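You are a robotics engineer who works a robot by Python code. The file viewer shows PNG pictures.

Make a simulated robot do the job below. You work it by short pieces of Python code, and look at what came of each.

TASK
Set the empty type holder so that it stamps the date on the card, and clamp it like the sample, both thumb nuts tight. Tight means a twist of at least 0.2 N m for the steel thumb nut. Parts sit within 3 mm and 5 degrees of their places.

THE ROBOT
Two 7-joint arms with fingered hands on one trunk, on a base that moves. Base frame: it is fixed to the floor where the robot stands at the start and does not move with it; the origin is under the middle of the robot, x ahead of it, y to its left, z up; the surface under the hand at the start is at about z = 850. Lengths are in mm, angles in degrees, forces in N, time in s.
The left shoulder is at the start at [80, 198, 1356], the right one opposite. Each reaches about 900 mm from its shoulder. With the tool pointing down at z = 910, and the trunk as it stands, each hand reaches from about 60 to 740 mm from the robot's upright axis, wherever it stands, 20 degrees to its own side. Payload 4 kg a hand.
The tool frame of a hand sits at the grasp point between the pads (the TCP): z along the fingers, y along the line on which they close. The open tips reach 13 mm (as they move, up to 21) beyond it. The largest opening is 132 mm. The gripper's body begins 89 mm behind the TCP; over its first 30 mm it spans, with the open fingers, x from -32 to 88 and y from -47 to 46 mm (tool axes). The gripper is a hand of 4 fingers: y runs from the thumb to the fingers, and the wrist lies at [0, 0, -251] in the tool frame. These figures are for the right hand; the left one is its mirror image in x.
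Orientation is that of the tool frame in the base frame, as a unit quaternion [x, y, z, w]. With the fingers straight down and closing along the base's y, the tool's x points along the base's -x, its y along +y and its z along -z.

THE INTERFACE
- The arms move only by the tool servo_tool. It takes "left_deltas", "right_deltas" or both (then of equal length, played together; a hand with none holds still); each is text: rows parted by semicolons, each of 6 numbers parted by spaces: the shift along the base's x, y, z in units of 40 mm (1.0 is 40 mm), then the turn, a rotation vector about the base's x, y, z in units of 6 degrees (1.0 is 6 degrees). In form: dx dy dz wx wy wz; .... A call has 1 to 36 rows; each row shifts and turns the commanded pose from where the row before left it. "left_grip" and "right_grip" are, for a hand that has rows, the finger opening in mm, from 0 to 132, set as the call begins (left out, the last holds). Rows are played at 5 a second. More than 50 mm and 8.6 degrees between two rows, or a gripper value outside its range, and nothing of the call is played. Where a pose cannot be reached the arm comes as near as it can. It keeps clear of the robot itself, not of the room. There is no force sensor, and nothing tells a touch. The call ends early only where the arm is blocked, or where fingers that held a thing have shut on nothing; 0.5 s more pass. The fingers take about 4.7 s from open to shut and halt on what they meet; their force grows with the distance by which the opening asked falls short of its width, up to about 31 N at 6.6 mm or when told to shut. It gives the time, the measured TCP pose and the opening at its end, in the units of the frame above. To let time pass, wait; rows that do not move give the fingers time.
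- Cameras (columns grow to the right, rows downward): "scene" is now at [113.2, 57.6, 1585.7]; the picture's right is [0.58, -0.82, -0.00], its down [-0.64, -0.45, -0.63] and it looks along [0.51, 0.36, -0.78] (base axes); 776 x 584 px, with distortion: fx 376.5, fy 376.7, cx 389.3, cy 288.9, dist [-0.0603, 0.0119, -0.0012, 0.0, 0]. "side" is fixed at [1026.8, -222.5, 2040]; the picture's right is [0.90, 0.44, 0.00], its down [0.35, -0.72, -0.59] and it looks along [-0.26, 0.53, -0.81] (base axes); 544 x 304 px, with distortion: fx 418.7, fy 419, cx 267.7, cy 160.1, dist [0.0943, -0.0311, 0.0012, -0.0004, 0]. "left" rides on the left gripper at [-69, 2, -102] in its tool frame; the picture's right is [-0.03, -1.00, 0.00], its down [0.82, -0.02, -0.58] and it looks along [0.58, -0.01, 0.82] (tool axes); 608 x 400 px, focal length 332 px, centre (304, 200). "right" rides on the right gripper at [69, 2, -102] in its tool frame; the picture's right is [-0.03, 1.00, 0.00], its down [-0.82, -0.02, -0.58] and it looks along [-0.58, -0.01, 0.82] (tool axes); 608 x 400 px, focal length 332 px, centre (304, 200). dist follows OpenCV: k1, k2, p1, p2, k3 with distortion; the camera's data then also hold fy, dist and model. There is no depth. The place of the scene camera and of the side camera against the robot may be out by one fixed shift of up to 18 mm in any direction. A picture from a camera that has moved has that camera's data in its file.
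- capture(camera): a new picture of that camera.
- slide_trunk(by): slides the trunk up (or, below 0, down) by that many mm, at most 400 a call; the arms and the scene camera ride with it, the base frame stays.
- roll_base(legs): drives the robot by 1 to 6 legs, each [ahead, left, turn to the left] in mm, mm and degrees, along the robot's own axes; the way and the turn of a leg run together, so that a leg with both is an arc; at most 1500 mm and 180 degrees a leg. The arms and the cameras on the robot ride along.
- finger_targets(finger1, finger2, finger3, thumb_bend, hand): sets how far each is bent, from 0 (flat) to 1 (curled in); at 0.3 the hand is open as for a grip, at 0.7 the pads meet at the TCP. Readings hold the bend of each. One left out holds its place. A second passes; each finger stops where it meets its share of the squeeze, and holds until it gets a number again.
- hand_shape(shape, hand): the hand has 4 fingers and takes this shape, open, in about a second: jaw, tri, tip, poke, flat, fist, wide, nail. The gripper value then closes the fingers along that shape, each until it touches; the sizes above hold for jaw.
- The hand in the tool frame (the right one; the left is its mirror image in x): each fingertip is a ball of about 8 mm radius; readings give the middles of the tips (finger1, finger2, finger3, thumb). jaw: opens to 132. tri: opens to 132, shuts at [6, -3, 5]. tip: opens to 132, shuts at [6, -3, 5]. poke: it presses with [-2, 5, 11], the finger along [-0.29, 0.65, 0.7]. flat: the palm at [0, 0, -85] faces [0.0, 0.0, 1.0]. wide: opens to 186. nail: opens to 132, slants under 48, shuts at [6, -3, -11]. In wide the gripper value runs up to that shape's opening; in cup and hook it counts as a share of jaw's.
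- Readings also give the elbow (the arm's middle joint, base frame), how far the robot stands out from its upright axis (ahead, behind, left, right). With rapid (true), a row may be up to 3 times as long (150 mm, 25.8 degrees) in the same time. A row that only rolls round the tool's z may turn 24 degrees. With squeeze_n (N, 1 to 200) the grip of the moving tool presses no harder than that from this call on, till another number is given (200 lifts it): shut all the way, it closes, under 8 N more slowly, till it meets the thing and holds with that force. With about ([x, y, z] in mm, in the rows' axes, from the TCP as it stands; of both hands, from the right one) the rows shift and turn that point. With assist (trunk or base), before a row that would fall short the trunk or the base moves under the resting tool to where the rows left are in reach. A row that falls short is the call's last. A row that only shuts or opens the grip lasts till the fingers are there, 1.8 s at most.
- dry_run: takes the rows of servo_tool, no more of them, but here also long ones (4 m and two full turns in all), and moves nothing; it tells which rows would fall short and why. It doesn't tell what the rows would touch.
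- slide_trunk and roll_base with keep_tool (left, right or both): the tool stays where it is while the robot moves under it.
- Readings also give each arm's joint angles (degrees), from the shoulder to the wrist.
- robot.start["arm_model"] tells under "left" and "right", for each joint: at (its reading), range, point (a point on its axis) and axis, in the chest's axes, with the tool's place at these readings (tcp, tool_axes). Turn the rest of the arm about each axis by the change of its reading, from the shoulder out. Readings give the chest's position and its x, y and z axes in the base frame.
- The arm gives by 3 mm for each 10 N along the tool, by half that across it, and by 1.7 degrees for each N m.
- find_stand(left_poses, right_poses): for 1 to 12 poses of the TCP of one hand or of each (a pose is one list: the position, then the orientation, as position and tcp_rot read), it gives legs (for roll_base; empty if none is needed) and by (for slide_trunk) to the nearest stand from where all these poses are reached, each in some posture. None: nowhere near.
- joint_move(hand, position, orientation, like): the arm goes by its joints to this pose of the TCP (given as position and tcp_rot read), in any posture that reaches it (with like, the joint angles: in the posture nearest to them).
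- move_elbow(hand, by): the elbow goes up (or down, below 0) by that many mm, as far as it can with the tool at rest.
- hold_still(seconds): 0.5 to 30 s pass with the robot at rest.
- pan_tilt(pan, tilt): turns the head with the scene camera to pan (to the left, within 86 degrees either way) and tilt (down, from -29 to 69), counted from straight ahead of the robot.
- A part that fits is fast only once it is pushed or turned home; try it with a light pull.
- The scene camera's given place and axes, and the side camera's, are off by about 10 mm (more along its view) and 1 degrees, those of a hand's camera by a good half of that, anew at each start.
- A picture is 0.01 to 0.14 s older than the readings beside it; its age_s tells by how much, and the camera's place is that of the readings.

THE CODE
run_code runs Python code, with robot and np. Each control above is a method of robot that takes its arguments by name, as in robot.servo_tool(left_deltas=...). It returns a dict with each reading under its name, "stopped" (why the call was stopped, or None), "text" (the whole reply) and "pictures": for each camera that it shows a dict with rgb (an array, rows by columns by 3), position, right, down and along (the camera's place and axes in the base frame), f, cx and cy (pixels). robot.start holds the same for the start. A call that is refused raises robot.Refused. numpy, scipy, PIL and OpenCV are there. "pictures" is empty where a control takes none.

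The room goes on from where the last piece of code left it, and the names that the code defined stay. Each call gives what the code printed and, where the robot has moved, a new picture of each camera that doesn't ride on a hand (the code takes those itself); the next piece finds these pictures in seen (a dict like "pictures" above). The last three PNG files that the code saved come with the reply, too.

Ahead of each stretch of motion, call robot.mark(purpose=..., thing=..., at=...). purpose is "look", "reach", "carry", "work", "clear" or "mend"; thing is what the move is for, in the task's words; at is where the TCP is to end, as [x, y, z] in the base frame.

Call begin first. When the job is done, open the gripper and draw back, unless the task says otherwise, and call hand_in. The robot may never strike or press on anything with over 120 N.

Request:
begin()

```text
The code runs in /workdir/runs/start0.
clock: 0.0
left_position: [351.1, 398.2, 987.1]
left_tcp_rot: [0.0, 1.0, 0.0, -0.001]
left_gripper_width: 132.0
left_shape: jaw
left_bend: [0.3, 0.3, 0.3, 0.3]
left_fingertips: [[-17.7, 74.6, 4.9], [17.7, 74.3, 5.2], [17.8, -73.6, 4.8], [-17.6, -74.5, 5.2]]
left_joint angles: [36.5, -41.4, 91.0, 64.3, 62.3, -150.6, 115.8]
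left_elbow: [112.4, 218.9, 1149.2]
right_position: [634.8, 18.4, 1132.1]
right_tcp_rot: [0.0, 1.0, -0.001, -0.001]
right_gripper_width: 131.5
right_shape: jaw
right_bend: [0.3, 0.3, 0.3, 0.3]
right_fingertips: [[18.2, 74.5, 5.3], [-17.7, 73.7, 4.8], [-18.4, -74.2, 4.8], [18.5, -74.4, 5.4]]
right_joint angles: [-21.3, 53.6, 31.3, 32.5, 108.3, 161.2, 39.6]
right_elbow: [363.3, -87.8, 1277.6]
trunk travel left (down, up): [-765.0, 75.0]
robot x, y, heading: [-0.1, 0.5, -0.2]
stands out: [697.0, 275.0, 481.0, 284.0]
chest position: [3.9, 2.7, 1355.9]
chest axes: [[1.0, 0.0, -0.0024], [0.0, 1.0, -0.0011], [0.0024, 0.0011, 1.0]]
head pan, tilt: [35.2, 50.9]
at 0 s; pictures: scene, side
```

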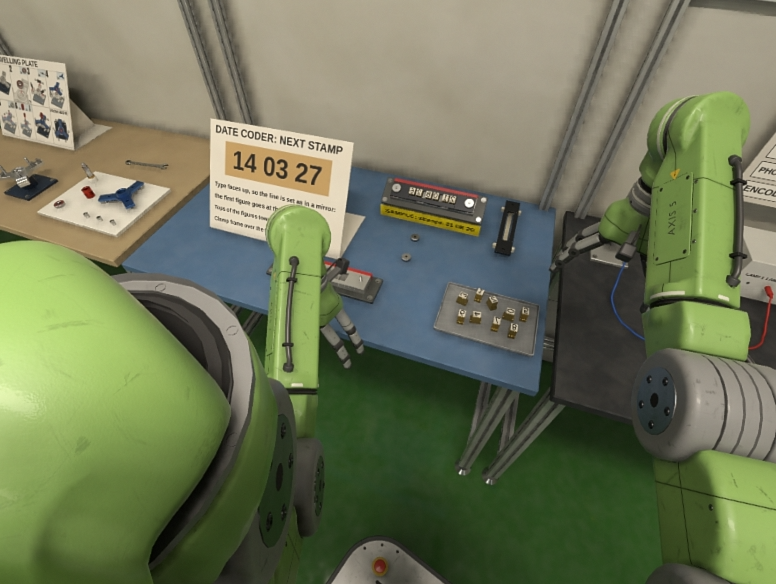

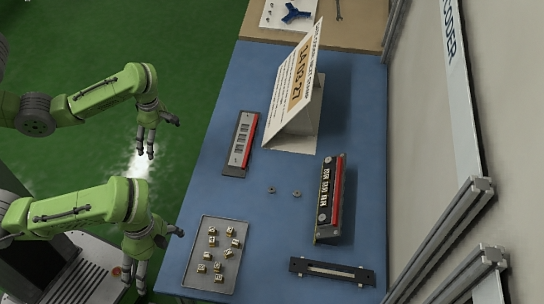

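```python
from PIL import Image
import cv2
print(robot.start.keys())
print(robot.start['arm_model'])
pics={}
for c in ['scene','side','left','right']:
    r=robot.capture(camera=c)
    p=r['pictures'][c]; pics[c]=p
    print(c,{k:(v if k!='rgb' else v.shape) for k,v in p.items()})
def crop(p,box,s,name):
    im=Image.fromarray(p['rgb'] if isinstance(p,dict) else p).crop(box)
    im=im.resize((im.width*s,im.height*s),Image.BICUBIC); im.save(name)
crop(pics['scene'],(190,100,570,380),4,'a.png')
crop(pics['left'],(0,0,608,400),2,'b.png')
crop(pics['right'],(0,0,608,400),2,'c.png')
```

```text
dict_keys(['stopped', 'text', 'clock', 'left_position', 'left_tcp_rot', 'left_gripper_width', 'left_shape', 'left_bend', 'left_fingertips', 'left_joint angles', 'left_elbow', 'right_position', 'right_tcp_rot', 'right_gripper_width', 'right_shape', 'right_bend', 'right_fingertips', 'right_joint angles', 'right_elbow', 'trunk travel left (down, up)', 'robot x, y, heading', 'stands out', 'chest position', 'chest axes', 'head pan, tilt', 'pictures', 'arm_model'])
{'left': {'at': [36.47, -41.39, 90.99, 64.33, 62.34, -150.63, 115.85], 'range': [[-107.0, 107.0], [-66.0, 124.0], [-26.0, 95.0], [2.0, 147.0], [-164.0, 164.0], [-164.0, 164.0], [-172.0, 172.0]], 'point': [[76.5, 196.0, 100.6], [76.7, 196.1, 0.5], [-12.3, 130.2, -125.7], [109.6, 220.2, -206.7], [193.1, 281.9, -199.8], [345.3, 394.6, -115.2], [345.7, 394.8, -185.2]], 'axis': [[-0.0024, -0.0011, 1.0], [0.5945, -0.8041, 0.0006], [0.5945, -0.8041, 0.0006], [0.5945, -0.8041, 0.0006], [-0.734, -0.5429, -0.408], [-0.38, -0.7805, 0.4964], [-0.0044, -0.0027, 1.0]], 'slides': [False, False, False, False, False, False, False], 'tcp': [346.5, 395.3, -366.5], 'tool_axes': [[-1.0, 0.0004, -0.0044], [0.0003, 1.0, 0.0027], [0.0044, 0.0027, -1.0]]},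 'right': {'at': [-21.27, 53.61, 31.34, 32.5, 108.27, 161.22, 39.55], 'range': [[-107.0, 107.0], [-66.0, 124.0], [-26.0, 95.0], [2.0, 147.0], [-164.0, 164.0], [-164.0, 164.0], [-172.0, 172.0]], 'point': [[76.5, -199.1, 100.2], [76.7, -199.0, 0.1], [203.0, -149.8, -99.2], [361.8, -88.0, -77.6], [457.9, -50.6, -64.3], [629.3, 16.1, 31.9], [629.6, 16.2, -38.1]], 'axis': [[0.0024, 0.0011, -1.0], [0.3627, -0.9319, -0.0001], [0.3627, -0.9319, -0.0001], [0.3627, -0.9319, -0.0001], [0.8258, 0.3214, 0.4634], [0.6696, 0.552, -0.4969], [0.0039, 0.0012, -1.0]], 'slides': [False, False, False, False, False, False, False], 'tcp': [630.3, 16.4, -219.5], 'tool_axes': [[-1.0, 0.0001, -0.0039], [0.0001, 1.0, 0.0012], [0.0039, 0.0012, -1.0]]}}
scene {'position': array([ 113.2,   57.6, 1585.7]), 'right': array([ 5.759e-01, -8.175e-01, -5.000e-04]), 'down': array([-0.6359, -0.4475, -0.6288]), 'along': array([ 0.5138,  0.3625, -0.7776]), 'f': 376.5, 'cx': 389.3, 'cy': 288.9, 'fy': 376.7, 'dist': array([-0.0603,  0.0119, -0.0012,  0.    ,  0.    ]), 'model': 'radial', 'age_s': 0.047, 'rgb': (584, 776, 3)}
side {'position': array([1026.8, -222.5, 2040. ]), 'right': array([0.8981, 0.4398, 0.    ]), 'down': array([ 0.3548, -0.7245, -0.591 ]), 'along': array([-0.2599,  0.5308, -0.8067]), 'f': 418.7, 'cx': 267.7, 'cy': 160.1, 'fy': 419.0, 'dist': array([ 0.0943, -0.0311,  0.0012, -0.0004,  0.    ]), 'model': 'radial', 'age_s': 0.051, 'rgb': (304, 544, 3)}
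left {'position': array([ 419.3,  399.9, 1087.9]), 'right': array([ 2.460e-02, -9.997e-01, -3.000e-04]), 'down': array([-0.815 , -0.0202,  0.5791]), 'along': array([-0.5789, -0.0141, -0.8153]), 'f': 332.5, 'cx': 304.0, 'cy': 200.0, 'age_s': 0.045, 'rgb': (400, 608, 3)}
right {'position': array([ 566. ,   21.9, 1235. ]), 'right': array([ 2.480e-02,  9.997e-01, -8.000e-04]), 'down': array([ 0.8166, -0.0198,  0.5769]), 'along': array([ 0.5768, -0.015 , -0.8168]), 'f': 332.5, 'cx': 304.0, 'cy': 200.0, 'age_s': 0.027, 'rgb': (400, 608, 3)}
at 0 s; pictures: a.png, b.png, c.png
```

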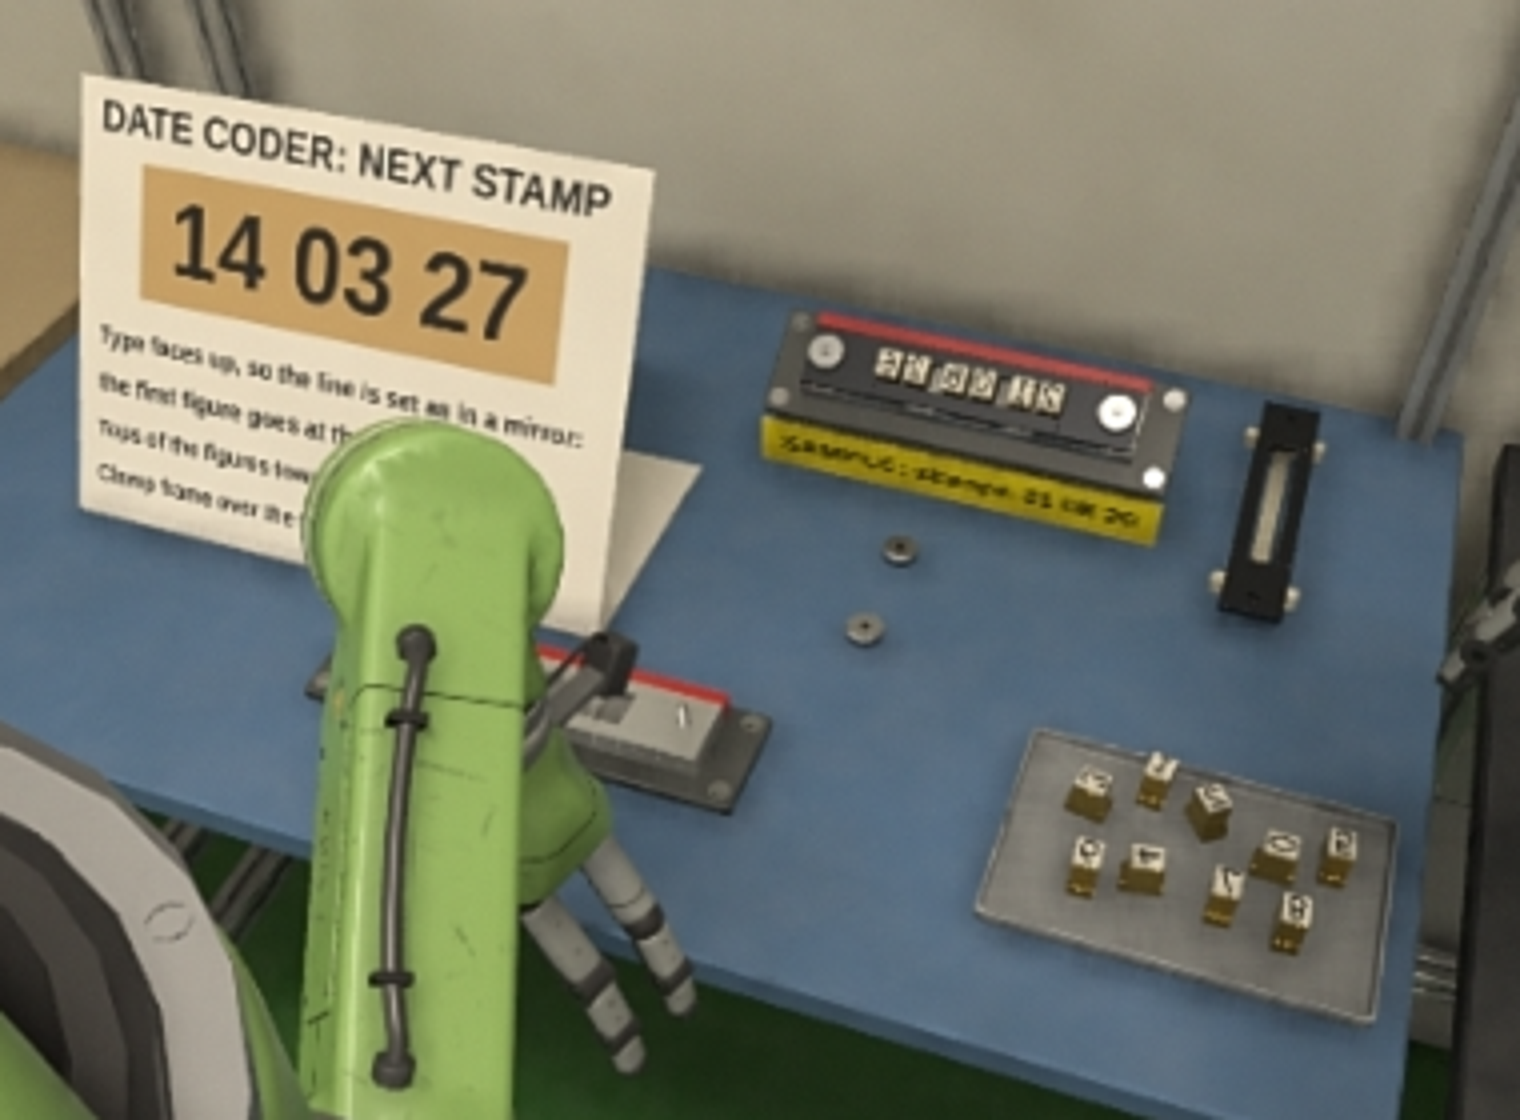

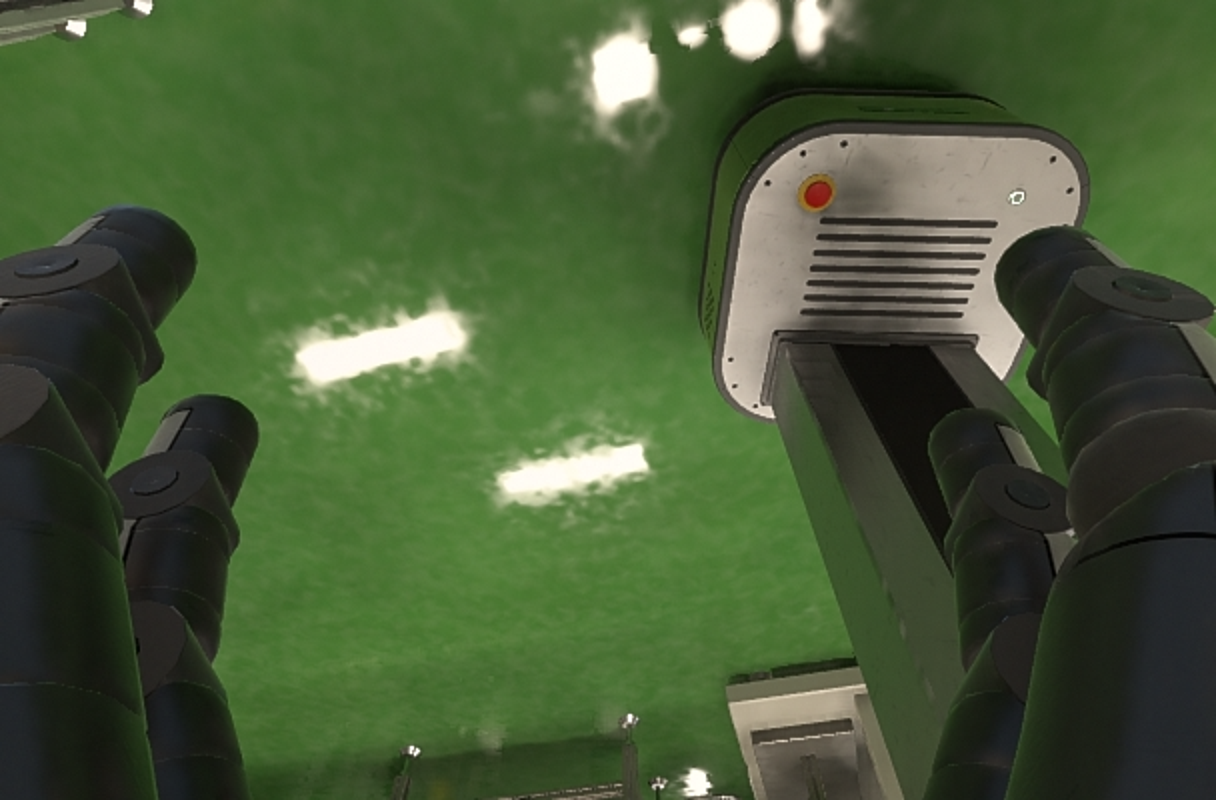

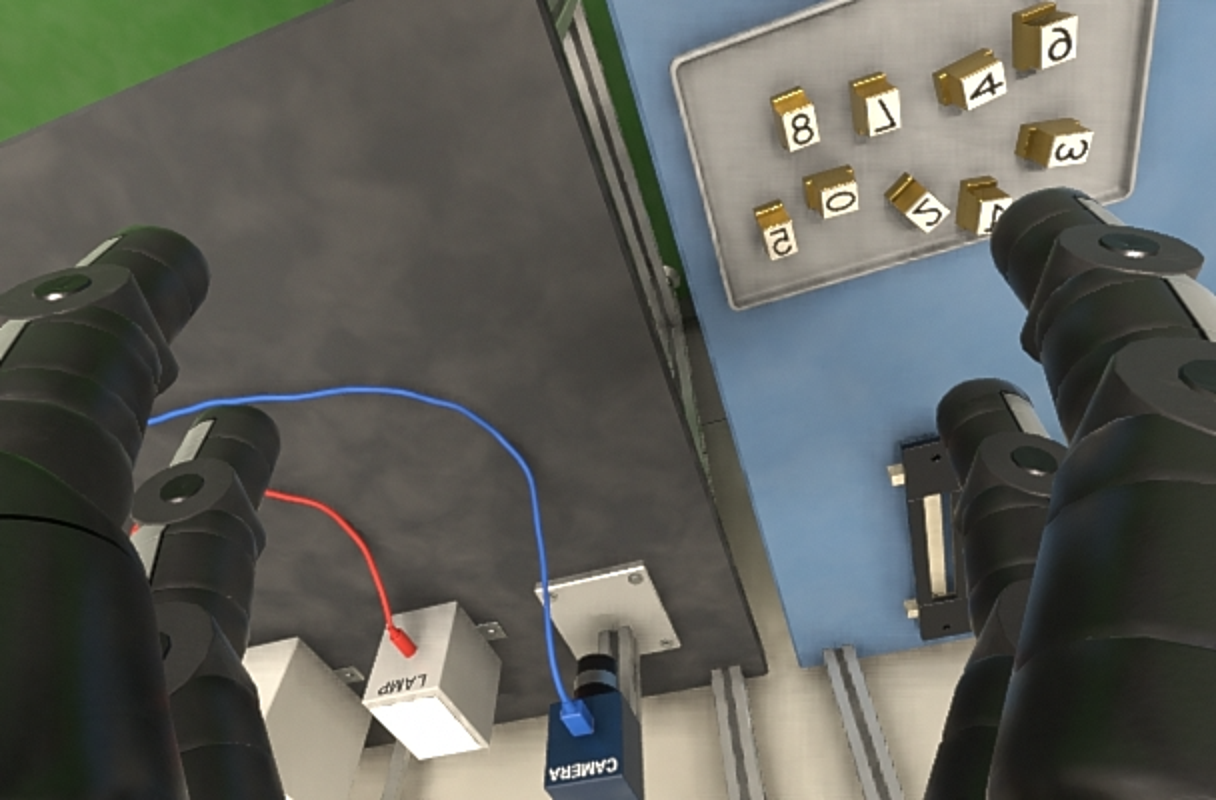

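```python
from scipy.spatial.transform import Rotation as Rot
np.set_printoptions(precision=2,suppress=True,linewidth=150)
def Kof(p): return np.array([[p['f'],0,p['cx']],[0,p.get('fy',p['f']),p['cy']],[0,0,1.]])
def Rof(p): return np.array([p['right'],p['down'],p['along']]).T
def ray(p,u,v):
    d=p.get('dist',None)
    n=cv2.undistortPoints(np.array([[[u,v]]],float),Kof(p),np.zeros(5) if d is None else np.array(d))[0,0]
    r=Rof(p)@np.array([n[0],n[1],1.]); return r/np.linalg.norm(r)
def onz(p,u,v,z):
    r=ray(p,u,v); o=np.array(p['position']); return o+r*(z-o[2])/r[2]
def proj(p,X):
    X=np.atleast_2d(np.array(X,float)); c=(X-np.array(p['position']))@Rof(p)
    d=p.get('dist',None)
    return cv2.projectPoints(c,np.zeros(3),np.zeros(3),Kof(p),np.zeros(5) if d is None else np.array(d))[0][:,0]
def tri(obs):
    A=np.zeros((3,3));b=np.zeros(3);L=[]
    for p,u,v in obs:
        r=ray(p,u,v);M=np.eye(3)-np.outer(r,r);A+=M;b+=M@np.array(p['position']);L.append((M,np.array(p['position'])))
    X=np.linalg.solve(A,b); return X,[round(float(np.linalg.norm(M@(X-o))),2) for M,o in L]
crop(pics['side'],(170,90,410,304),6,'a.png')
crop(pics['right'],(330,0,608,170),5,'b.png')
crop(pics['scene'],(370,165,540,275),8,'c.png')
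S=pics['scene']
def sc(x,y): return (190+x/4,100+y/4)
for n,(x,y) in dict(trayFL=(978,912),trayFR=(1372,1022),trayBR=(1396,820),trayBL=(1037,730),nut1=(900,550),nut2=(864,628),frameN=(1250,615),frameF=(1292,410),holdFR=(733,812),holdBR=(772,716),holdFL=(306,692),cardFR=(603,635),cardFL=(80,510),tabBR=(1462,435),sampleFL=(763,458),sampleFR=(1155,545)).items():
    print(n,onz(S,*sc(x,y),850))
print(onz(S,538,390,850),onz(S,123,264,850))
```

```text
trayFL [564.29 247.52 850.  ]
trayFR [627.36  30.28 850.  ]
trayBR [768.83  71.21 850.  ]
trayBL [704.48 287.55 850.  ]
nut1 [793.85 448.71 850.  ]
nut2 [715.7  427.43 850.  ]
frameN [878.3  218.53 850.  ]
frameF [1104.17  284.41  850.  ]
holdFR [540.62 407.12 850.  ]
holdBR [616.71 432.61 850.  ]
holdFL [457.81 694.32 850.  ]
cardFR [609.34 567.4  850.  ]
cardFL [485.08 965.73 850.  ]
tabBR [1153.71  164.15  850.  ]
sampleFL [818.84 586.55 850.  ]
sampleFR [903.18 303.24 850.  ]
[555.96  -9.81 850.  ] [ 250.65 1046.68  850.  ]
at 0 s; pictures: a.png, b.png, c.png
```

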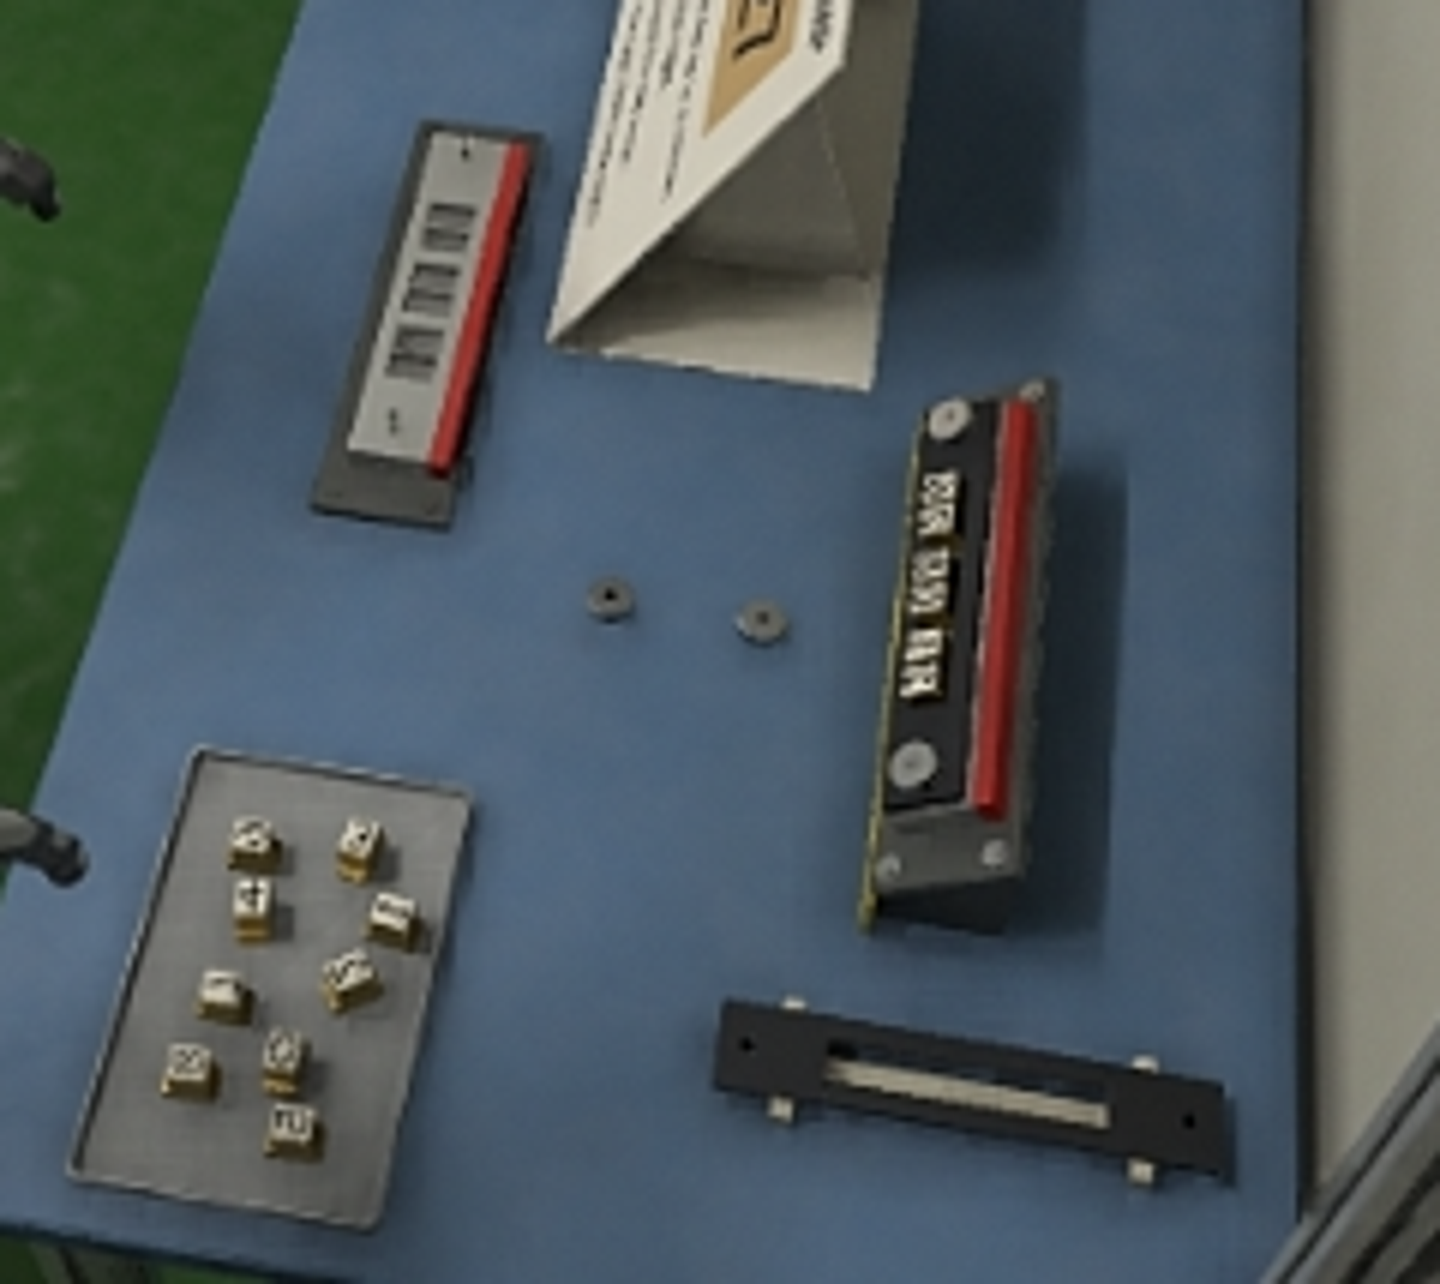

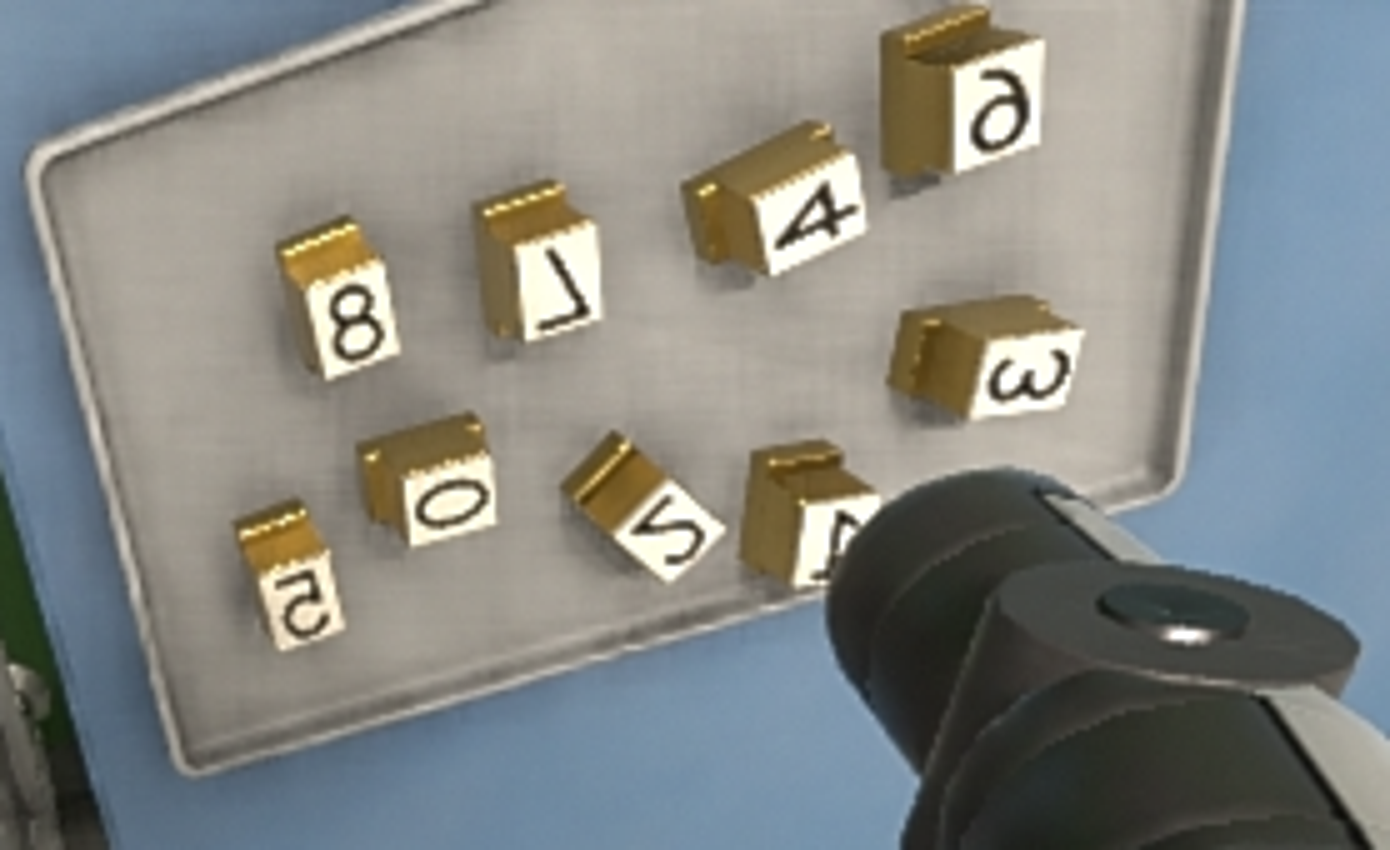

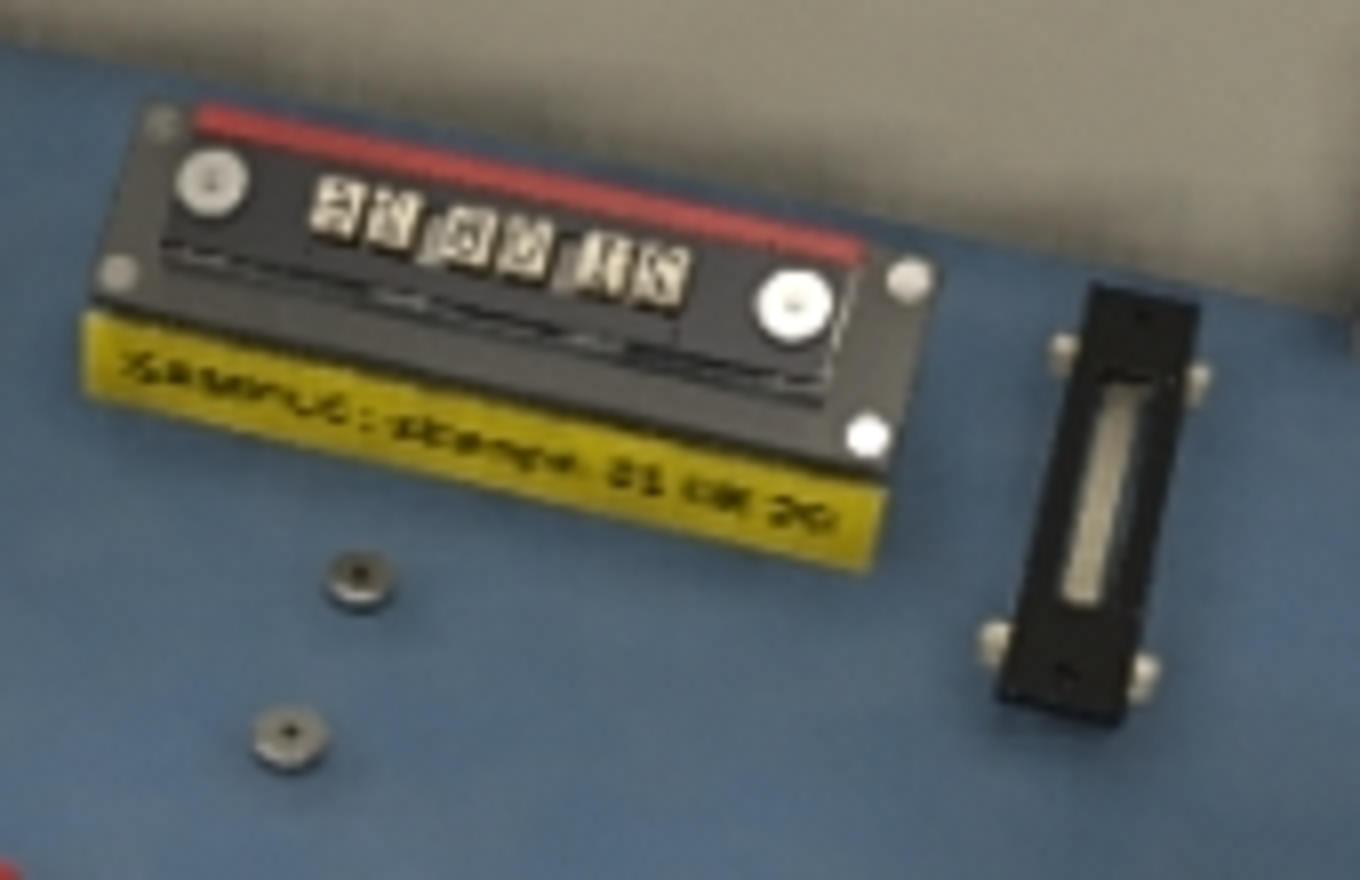

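```python
D=pics['side'];Rr=pics['right'];Lc=pics['left']
def sd(x,y): return (170+x/6-.5,90+y/6-.5)
def sc(x,y): return (190+x/4-.5,100+y/4-.5)
def rr(x,y): return (330+x/5-.5,y/5-.5)
th=np.radians(16.1);U=np.array([np.cos(th),np.sin(th),0]);V=np.array([-np.sin(th),np.cos(th),0]);Z=np.array([0,0,1.])
def uv(X): return np.array([X@U,X@V,X[2]])
def W(u,v,z): return u*U+v*V+z*Z
for n,o in dict(
 trayFR=[(S,*sc(1372,1022)),(D,*sd(68,1172)),(Rr,*rr(32,160))],
 trayBR=[(S,*sc(1396,820)),(D,*sd(377,1226)),(Rr,*rr(188,772))],
 trayBL=[(S,*sc(1037,730)),(D,*sd(472,793)),(Rr,*rr(1180,490))],
 nut1=[(S,*sc(900,547)),(D,*sd(762,618))],nut2=[(S,*sc(864,626)),(D,*sd(610,595))],
 holeN=[(S,370+1066/8-.5,165+670/8-.5),(D,*sd(747,1044))],holeF=[(S,370+1141/8-.5,165+316/8-.5),(D,*sd(1188,1120))],
 holdFR=[(S,*sc(733,808)),(D,*sd(311,505))],redR=[(S,*sc(728,700)),(D,*sd(437,465))],
 cardFR=[(S,*sc(603,635)),(D,*sd(548,343))],cardTR=[(S,*sc(655,172)),(D,*sd(843,65))],cardTL=[(S,*sc(83,74)),(D,322,17)],
 ).items():
    X,e=tri(o);print(n,X,uv(X),e)
# base: red button seen by scene & left
X,e=tri([(S,380,566),(Lc,409,96)]);print('estop',X,e)
for q in [(375,537),(330,580),(445,580)]: print(onz(S,*q,X[2]-20))
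for q in [(370,90),(420,62),(510,65),(543,90),(365,195)]: print(onz(Lc,*q,X[2]-20))
for q in [(463,472),(490,482)]: print('foot',uv(onz(S,*q,0)))
crop(pics['side'],(0,0,544,304),3,'a.png')
```

```text
trayFR [619.41  44.66 867.52] [ 607.5  -128.86  867.52] [12.79, 5.35, 7.45]
trayBR [760.2   86.32 864.23] [ 754.32 -127.88  864.23] [14.0, 5.87, 8.87]
trayBL [695.08 298.54 869.68] [750.61  94.07 869.68] [14.71, 9.38, 7.89]
nut1 [791.71 460.09 863.07] [888.25 222.49 863.07] [12.76, 12.76]
nut2 [711.07 436.47 865.12] [804.22 222.16 865.12] [12.09, 12.09]
holeN [882.19 233.39 870.52] [912.31 -20.4  870.52] [11.19, 11.19]
holeF [1084.27  292.61  864.87] [1122.89  -19.55  864.87] [13.08, 13.08]
holdFR [535.7  414.05 870.21] [629.51 249.25 870.21] [11.66, 11.66]
redR [592.43 459.77 885.51] [696.69 277.45 885.51] [11.83, 11.83]
cardFR [603.84 574.79 867.02] [739.55 384.8  867.02] [13.9, 13.9]
cardTR [ 750.23  624.64 1116.37] [ 894.03  392.09 1116.37] [14.53, 14.53]
cardTL [ 632.13 1020.9  1117.14] [ 890.44  805.56 1117.14] [13.22, 13.22]
estop [130.38 105.09 178.61] [0.52, 0.52]
[185.04 165.85 158.61]
[ 11.67 209.71 158.61]
[214.99 -78.71 158.61]
[138.38 209.92 158.61]
[215.03  87.88 158.61]
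[ 213.42 -153.16  158.61]
[ 150.23 -270.01  158.61]
[-214.61  177.52  158.61]
foot [ 554.85 -133.35    0.  ]
foot [ 551.88 -241.37    0.  ]
at 0 s; pictures: a.png
```

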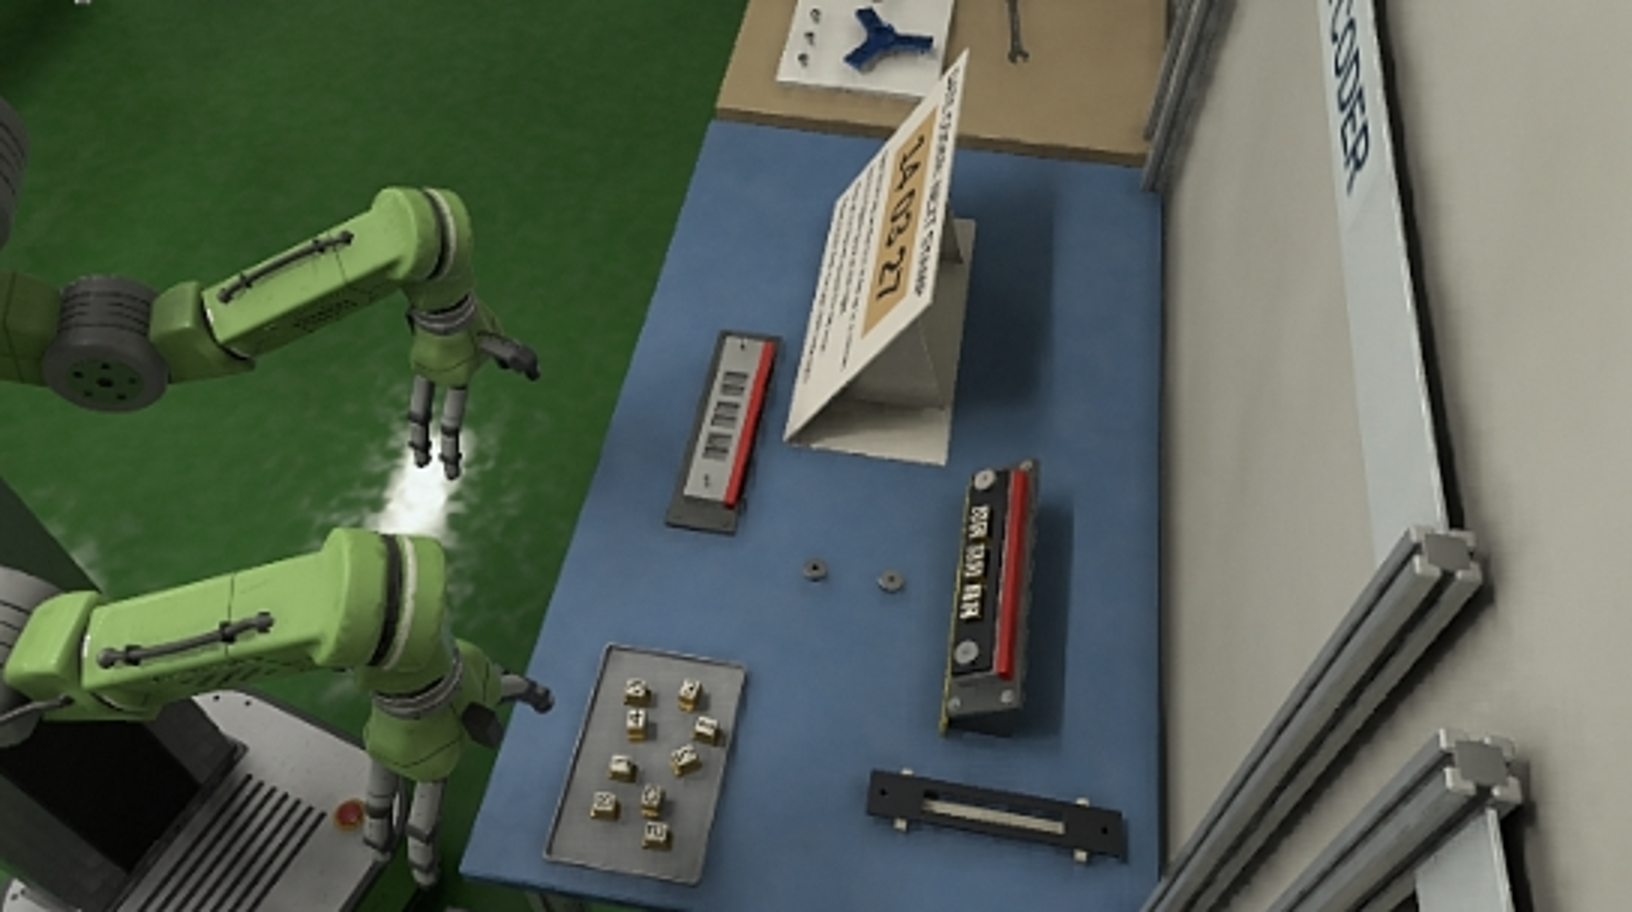

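```python
from scipy.optimize import least_squares
AM=robot.start['arm_model']
def fk(q,h='right'):
    m=AM[h];R=np.eye(3);t=np.zeros(3);pts=[]
    for i in range(7):
        a=np.array(m['axis'][i]);a=a/np.linalg.norm(a);p=np.array(m['point'][i])
        pts.append(R@p+t)
        Ri=Rot.from_rotvec(a*np.radians(q[i]-m['at'][i])).as_matrix()
        t=t+R@(p-Ri@p);R=R@Ri
    return R@np.array(m['tcp'])+t,R@np.array(m['tool_axes']).T,pts
def Rdown(psi):
    c,s=np.cos(np.radians(psi)),np.sin(np.radians(psi))
    x=np.array([c,s,0]);z=np.array([0,0,-1.]);return np.array([x,np.cross(z,x),z]).T
def ik(P,R,q0,h='right'):
    rg=np.array(AM[h]['range']);rg[6]=[-400,400]
    def f(q):
        p,r,_=fk(q,h);return np.r_[p-P,300*Rot.from_matrix(r@R.T).as_rotvec(),0.01*(q-q0)[:6]]
    s=least_squares(f,np.clip(q0,rg[:,0]+.1,rg[:,1]-.1),bounds=(rg[:,0],rg[:,1]));return s.x,np.linalg.norm(s.fun[:6])
faces=dict(p7=(558,280),p2=(668,525),p3=(1026,374),p0=(450,500),p4=(810,213),p1=(835,540),p6=(997,106),p8=(352,318),p5=(300,598))
for k,v in faces.items(): print(k,uv(onz(Rr,*rr(*v),880)))
q0=np.array(AM['right']['at'])
for (ru,rv,hd) in [(310,270,46.1)]:
    B=W(ru,rv,0);Rb=Rot.from_euler('z',hd,degrees=True).as_matrix()
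    for n,(u,v,psi) in dict(p7=(660,-45,286),p2=(715,-20,320),p3=(705,50,190),p0=(700,-65,196),p4=(660,0,205),p1=(730,15,100),hold=(668,450,286),holdR=(668,340,286),studL=(668,500,286),frame=(1017,-25,196),nut=(888,220,240)).items():
        for z in (875,980):
            P=Rb.T@(W(u,v,z)-B)-np.array([3.9,2.7,1355.9]);q,e=ik(P,Rb.T@Rdown(psi),q0);print(n,z,q.round(),round(e,1))
```

```text
p7 [661.43 -27.7  880.  ]
p2 [719.74  -8.62 880.  ]
p3 [709.08  62.96 880.  ]
p0 [699.94 -53.18 880.  ]
p4 [663.68  20.22 880.  ]
p1 [734.16  26.02 880.  ]
p6 [654.8   53.79 880.  ]
p8 [656.28 -68.   880.  ]
p5 [712.24 -87.5  880.  ]
p7 875 [  76.  -25.   26.  113.  118.  150. -108.] 0.0
p7 980 [  76.  -53.   79.   92.  106.  164. -120.] 0.0
p2 875 [  64.  -21.   27.  108.  117.  151. -131.] 0.0
p2 980 [  64.  -47.   80.   85.  106.  164. -142.] 0.0
p3 875 [ 52. -28.  25. 116. 118. 150.  12.] 0.0
p3 980 [ 52. -56.  78.  96. 106. 164.  -0.] 0.0
p0 875 [ 73. -19.  28. 104. 118. 150. -15.] 0.0
p0 980 [ 73. -42.  79.  81. 106. 164. -27.] 0.0
p4 875 [ 68. -30.  24. 119. 119. 149. -18.] 0.0
p4 980 [ 68. -58.  77. 100. 106. 164. -31.] 0.0
p1 875 [ 57. -22.  27. 109. 117. 151.  97.] 0.0
p1 980 [ 57. -48.  80.  86. 106. 164.  85.] 0.0
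hold 875 [-28.  -9.  29.  92. 121. 147.  -1.] 0.0
hold 980 [-28. -26.  74.  70. 106. 164. -16.] 0.0
holdR 875 [-16. -23.  27. 110. 118. 151. -16.] 0.0
holdR 980 [-16. -49.  80.  88. 106. 164. -28.] 0.0
studL 875 [-32.  -1.  28.  83. 124. 142.   7.] 0.0
studL 980 [-32. -12.  65.  65. 106. 164. -12.] 0.0
frame 875 [ 47.  38.  13.  41. 142. 114.  36.] 0.0
frame 980 [ 47.  36.  24.  49. 126. 139.  19.] 0.0
nut 875 [ 19.   1.  28.  80. 125. 141.   2.] 0.0
nut 980 [ 19.  -9.  62.  64. 106. 164. -17.] 0.0
at 0 s; pictures: none, as the robot has not moved
```

```python
st=dict(robot.start)
LOG=[]
def upd(r):
    global st
    st={**st,**{k:v for k,v in r.items()}}
    if r.get('stopped'): print('STOPPED:',r['stopped'])
    return r
def pose(): return np.array(st['right_position'],float),Rot.from_quat(st['right_tcp_rot']).as_matrix()
def yaw(R): return np.degrees(np.arctan2(R[1,0],R[0,0]))%360
def show():
    P,R=pose();print('t',st['clock'],'P',P,'uv',uv(P),'psi %.2f'%yaw(R),'tilt',np.degrees(R[:2,2]),'w',st['right_gripper_width'],'q',st['right_joint angles'])
    print('  tips',st['right_fingertips'],'bend',st['right_bend'])
def rows_for(way,vmax=35,wmax=7,start=None,nmin=2):
    # way: list of (P,R); eased profile along the polyline
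    P0,R0=start if start is not None else pose()
    Ps=[P0]+[np.array(w[0],float) for w in way];Rs=[R0]+[w[1] for w in way]
    rv=[Rot.from_matrix(Rs[i+1]@Rs[i].T).as_rotvec() for i in range(len(way))]
    L=[max(np.linalg.norm(Ps[i+1]-Ps[i])/vmax,np.degrees(np.linalg.norm(rv[i]))/wmax,1e-6) for i in range(len(way))]
    C=np.r_[0,np.cumsum(L)];n=max(nmin,int(np.ceil(C[-1]+1)))
    wts=np.ones(n)
    if n>2: wts[0]=wts[-1]=.5
    s=np.r_[0,np.cumsum(wts)]/wts.sum()*C[-1]
    out=[];pp,pr=P0,R0
    for x in s[1:]:
        i=min(np.searchsorted(C,x)-1,len(way)-1);f=(x-C[i])/L[i]
        p=Ps[i]+f*(Ps[i+1]-Ps[i]);r=Rot.from_rotvec(rv[i]*f).as_matrix()@Rs[i]
        out.append(np.r_[(p-pp)/40,np.degrees(Rot.from_matrix(r@pr.T).as_rotvec())/6]);pp,pr=p,r
    return out
def txt(rows): return '; '.join(' '.join('%.4f'%x for x in r) for r in rows)
def go(way,grip=None,vmax=35,wmax=7,nmin=2,**kw):
    rows=rows_for(way,vmax,wmax,nmin=nmin)
    if grip is not None: kw['right_grip']=grip
    r=upd(robot.servo_tool(right_deltas=txt(rows),**kw));show();return r
def snap(name='a.png',s=2,cam='right',box=None):
    r=robot.capture(camera=cam);p=r['pictures'][cam]
    p['P'],p['R']=pose();p['tips']=np.array(st['right_fingertips']);p['cam']=cam;LOG.append(p)
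    if name: crop(p,box or (0,0,p['rgb'].shape[1],p['rgb'].shape[0]),s,name)
    print('pic',len(LOG)-1,cam);return p
Rr['P'],Rr['R']=pose();Rr['tips']=np.array(st['right_fingertips']);Rr['cam']='right';LOG.append(Rr)
T=np.array([635,25,1000.])
print(robot.dry_run(right_deltas=txt(rows_for([(T,Rdown(286.1))])))['text'])
robot.mark(purpose='reach',thing='type 7',at=T.tolist())
upd(robot.hand_shape(shape='tip',hand='right'));show()
r=go([(T,Rdown(286.1))],grip=44)
print(r['text'],r['pictures'].keys())
snap()
```

```text
every row is in reach
right fingertips at the last pose, as now bent (base frame): [[568.0, -14.0, 996.0], [558.0, 21.0, 996.0], [700.0, 62.0, 996.0], [710.0, 27.0, 996.0]]
t 0.9 P [ 634.8   18.6 1132.2] uv [ 615.06 -158.17 1132.2 ] psi 180.00 tilt [-0.11 -0.11] w 131.5 q [-21.3, 53.8, 31.2, 32.4, 108.3, 161.2, 39.6]
  tips [[18.2, 74.5, 5.3], [-17.7, 73.7, 4.8], [-18.4, -74.2, 4.8], [18.5, -74.4, 5.4]] bend [0.3, 0.3, 0.3, 0.3]
t 5.8 P [ 635.1   23.9 1000.7] uv [ 616.82 -153.16 1000.7 ] psi 285.94 tilt [-0.23 -0.11] w 44.7 q [-21.7, 44.1, 31.9, 24.5, 135.9, 125.4, -38.3]
  tips [[18.2, 29.7, 5.2], [-17.0, 29.7, 5.0], [-18.2, -30.2, 5.0], [18.2, -30.3, 5.4]] bend [0.57, 0.57, 0.57, 0.56]
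clock: 5.8
left_position: [350.6, 397.5, 986.4]
left_tcp_rot: [0.0, 1.0, 0.0, -0.001]
left_gripper_width: 132.0
left_shape: jaw
left_bend: [0.3, 0.3, 0.3, 0.3]
left_fingertips: [[-17.7, 74.6, 4.9], [17.7, 74.3, 5.2], [17.8, -73.6, 4.8], [-17.6, -74.5, 5.2]]
left_joint angles: [36.5, -40.8, 89.5, 65.2, 62.5, -150.8, 115.9]
left_elbow: [109.7, 221.8, 1150.0]
right_position: [635.1, 23.9, 1000.7]
right_tcp_rot: [0.798, -0.602, -0.001, 0.002]
right_gripper_width: 44.7
right_shape: tip
right_bend: [0.57, 0.57, 0.57, 0.56]
right_fingertips: [[18.2, 29.7, 5.2], [-17.0, 29.7, 5.0], [-18.2, -30.2, 5.0], [18.2, -30.3, 5.4]]
right_joint angles: [-21.7, 44.1, 31.9, 24.5, 135.9, 125.4, -38.3]
right_elbow: [350.3, -91.7, 1233.2]
right joints allow a turn about the tool's z of: [220.0, -140.0]
trunk travel left (down, up): [-765.0, 75.0]
robot x, y, heading: [-0.1, 0.5, -0.2]
stands out: [708.0, 275.0, 481.0, 284.0]
chest position: [2.6, 1.5, 1359.7]
chest axes: [[1.0, 0.0, -0.0023], [0.0, 1.0, -0.001], [0.0023, 0.001, 1.0]]
head pan, tilt: [35.2, 50.9] dict_keys([])
pic 1 right
at 6 s; pictures: scene, side, a.png
```

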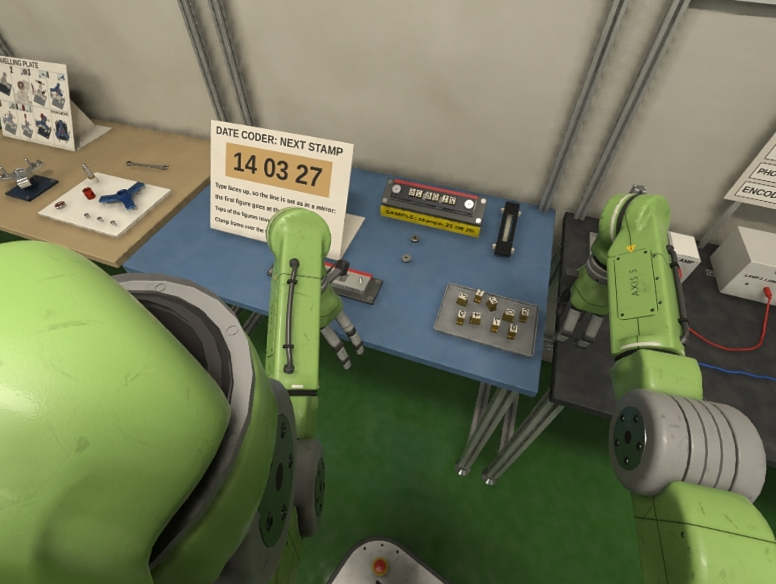

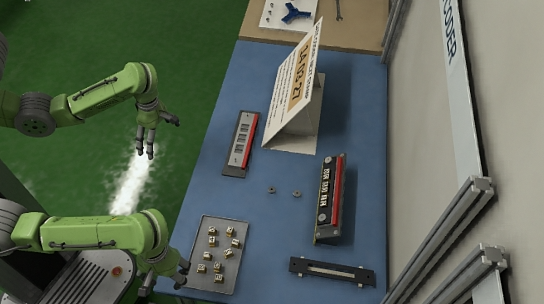

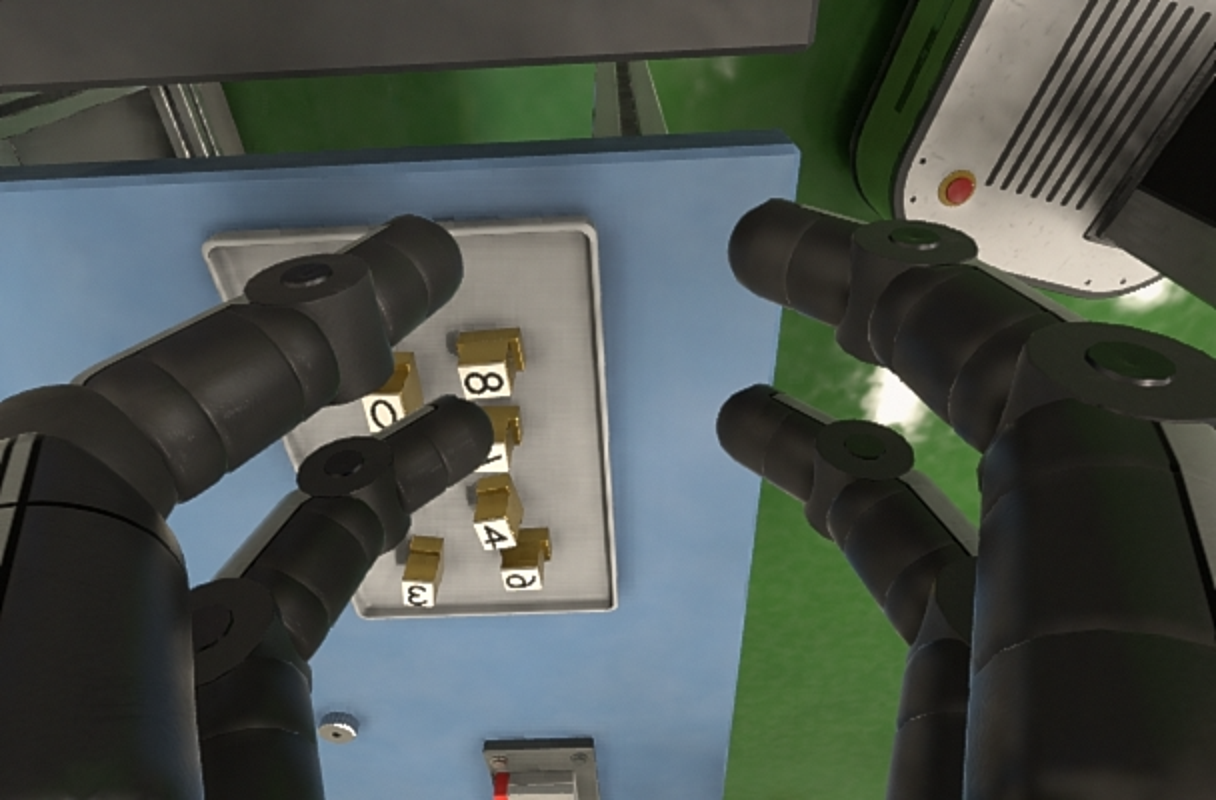

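```python
robot.mark(purpose='reach',thing='type 7',at=[635,24,1000])
r=upd(robot.roll_base(legs=[[349,237,46]],keep_tool='right'));print(r['text']);show()
snap()
```

```text
clock: 10.7
left_position: [334.8, 602.0, 987.0]
left_tcp_rot: [-0.155, 0.988, -0.001, 0.0]
left_gripper_width: 132.0
left_shape: jaw
left_bend: [0.3, 0.3, 0.3, 0.3]
left_fingertips: [[-17.7, 74.6, 4.9], [17.7, 74.3, 5.2], [17.8, -73.6, 4.8], [-17.6, -74.5, 5.2]]
left_joint angles: [36.4, -38.6, 86.9, 67.7, 67.5, -156.7, 121.1]
left_elbow: [163.5, 367.0, 1136.4]
right_position: [633.5, 15.3, 1002.2]
right_tcp_rot: [0.797, -0.604, 0.001, 0.0]
right_gripper_width: 44.7
right_shape: tip
right_bend: [0.57, 0.57, 0.57, 0.56]
right_fingertips: [[18.2, 29.7, 5.2], [-17.0, 29.7, 5.0], [-18.2, -30.2, 5.0], [18.2, -30.3, 5.4]]
right_joint angles: [8.1, -30.7, 95.7, 47.4, 120.4, 147.2, -65.4]
right_elbow: [342.8, -31.3, 1169.3]
trunk travel left (down, up): [-763.0, 77.0]
robot x, y, heading: [121.2, 118.7, 17.8]
stands out: [522.0, 275.0, 480.0, 345.0]
chest position: [124.9, 115.8, 1353.2]
chest axes: [[0.9513, 0.3084, -0.0009], [-0.3084, 0.9513, -0.0001], [0.0009, 0.0004, 1.0]]
head pan, tilt: [35.2, 50.9]
cut short: leg 1
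t 10.7 P [ 633.5   15.3 1002.2] uv [ 612.9  -160.98 1002.2 ] psi 285.69 tilt [ 0.09 -0.07] w 44.7 q [8.1, -30.7, 95.7, 47.4, 120.4, 147.2, -65.4]
  tips [[18.2, 29.7, 5.2], [-17.0, 29.7, 5.0], [-18.2, -30.2, 5.0], [18.2, -30.3, 5.4]] bend [0.57, 0.57, 0.57, 0.56]
pic 2 right
at 11 s; pictures: scene, side, a.png
```

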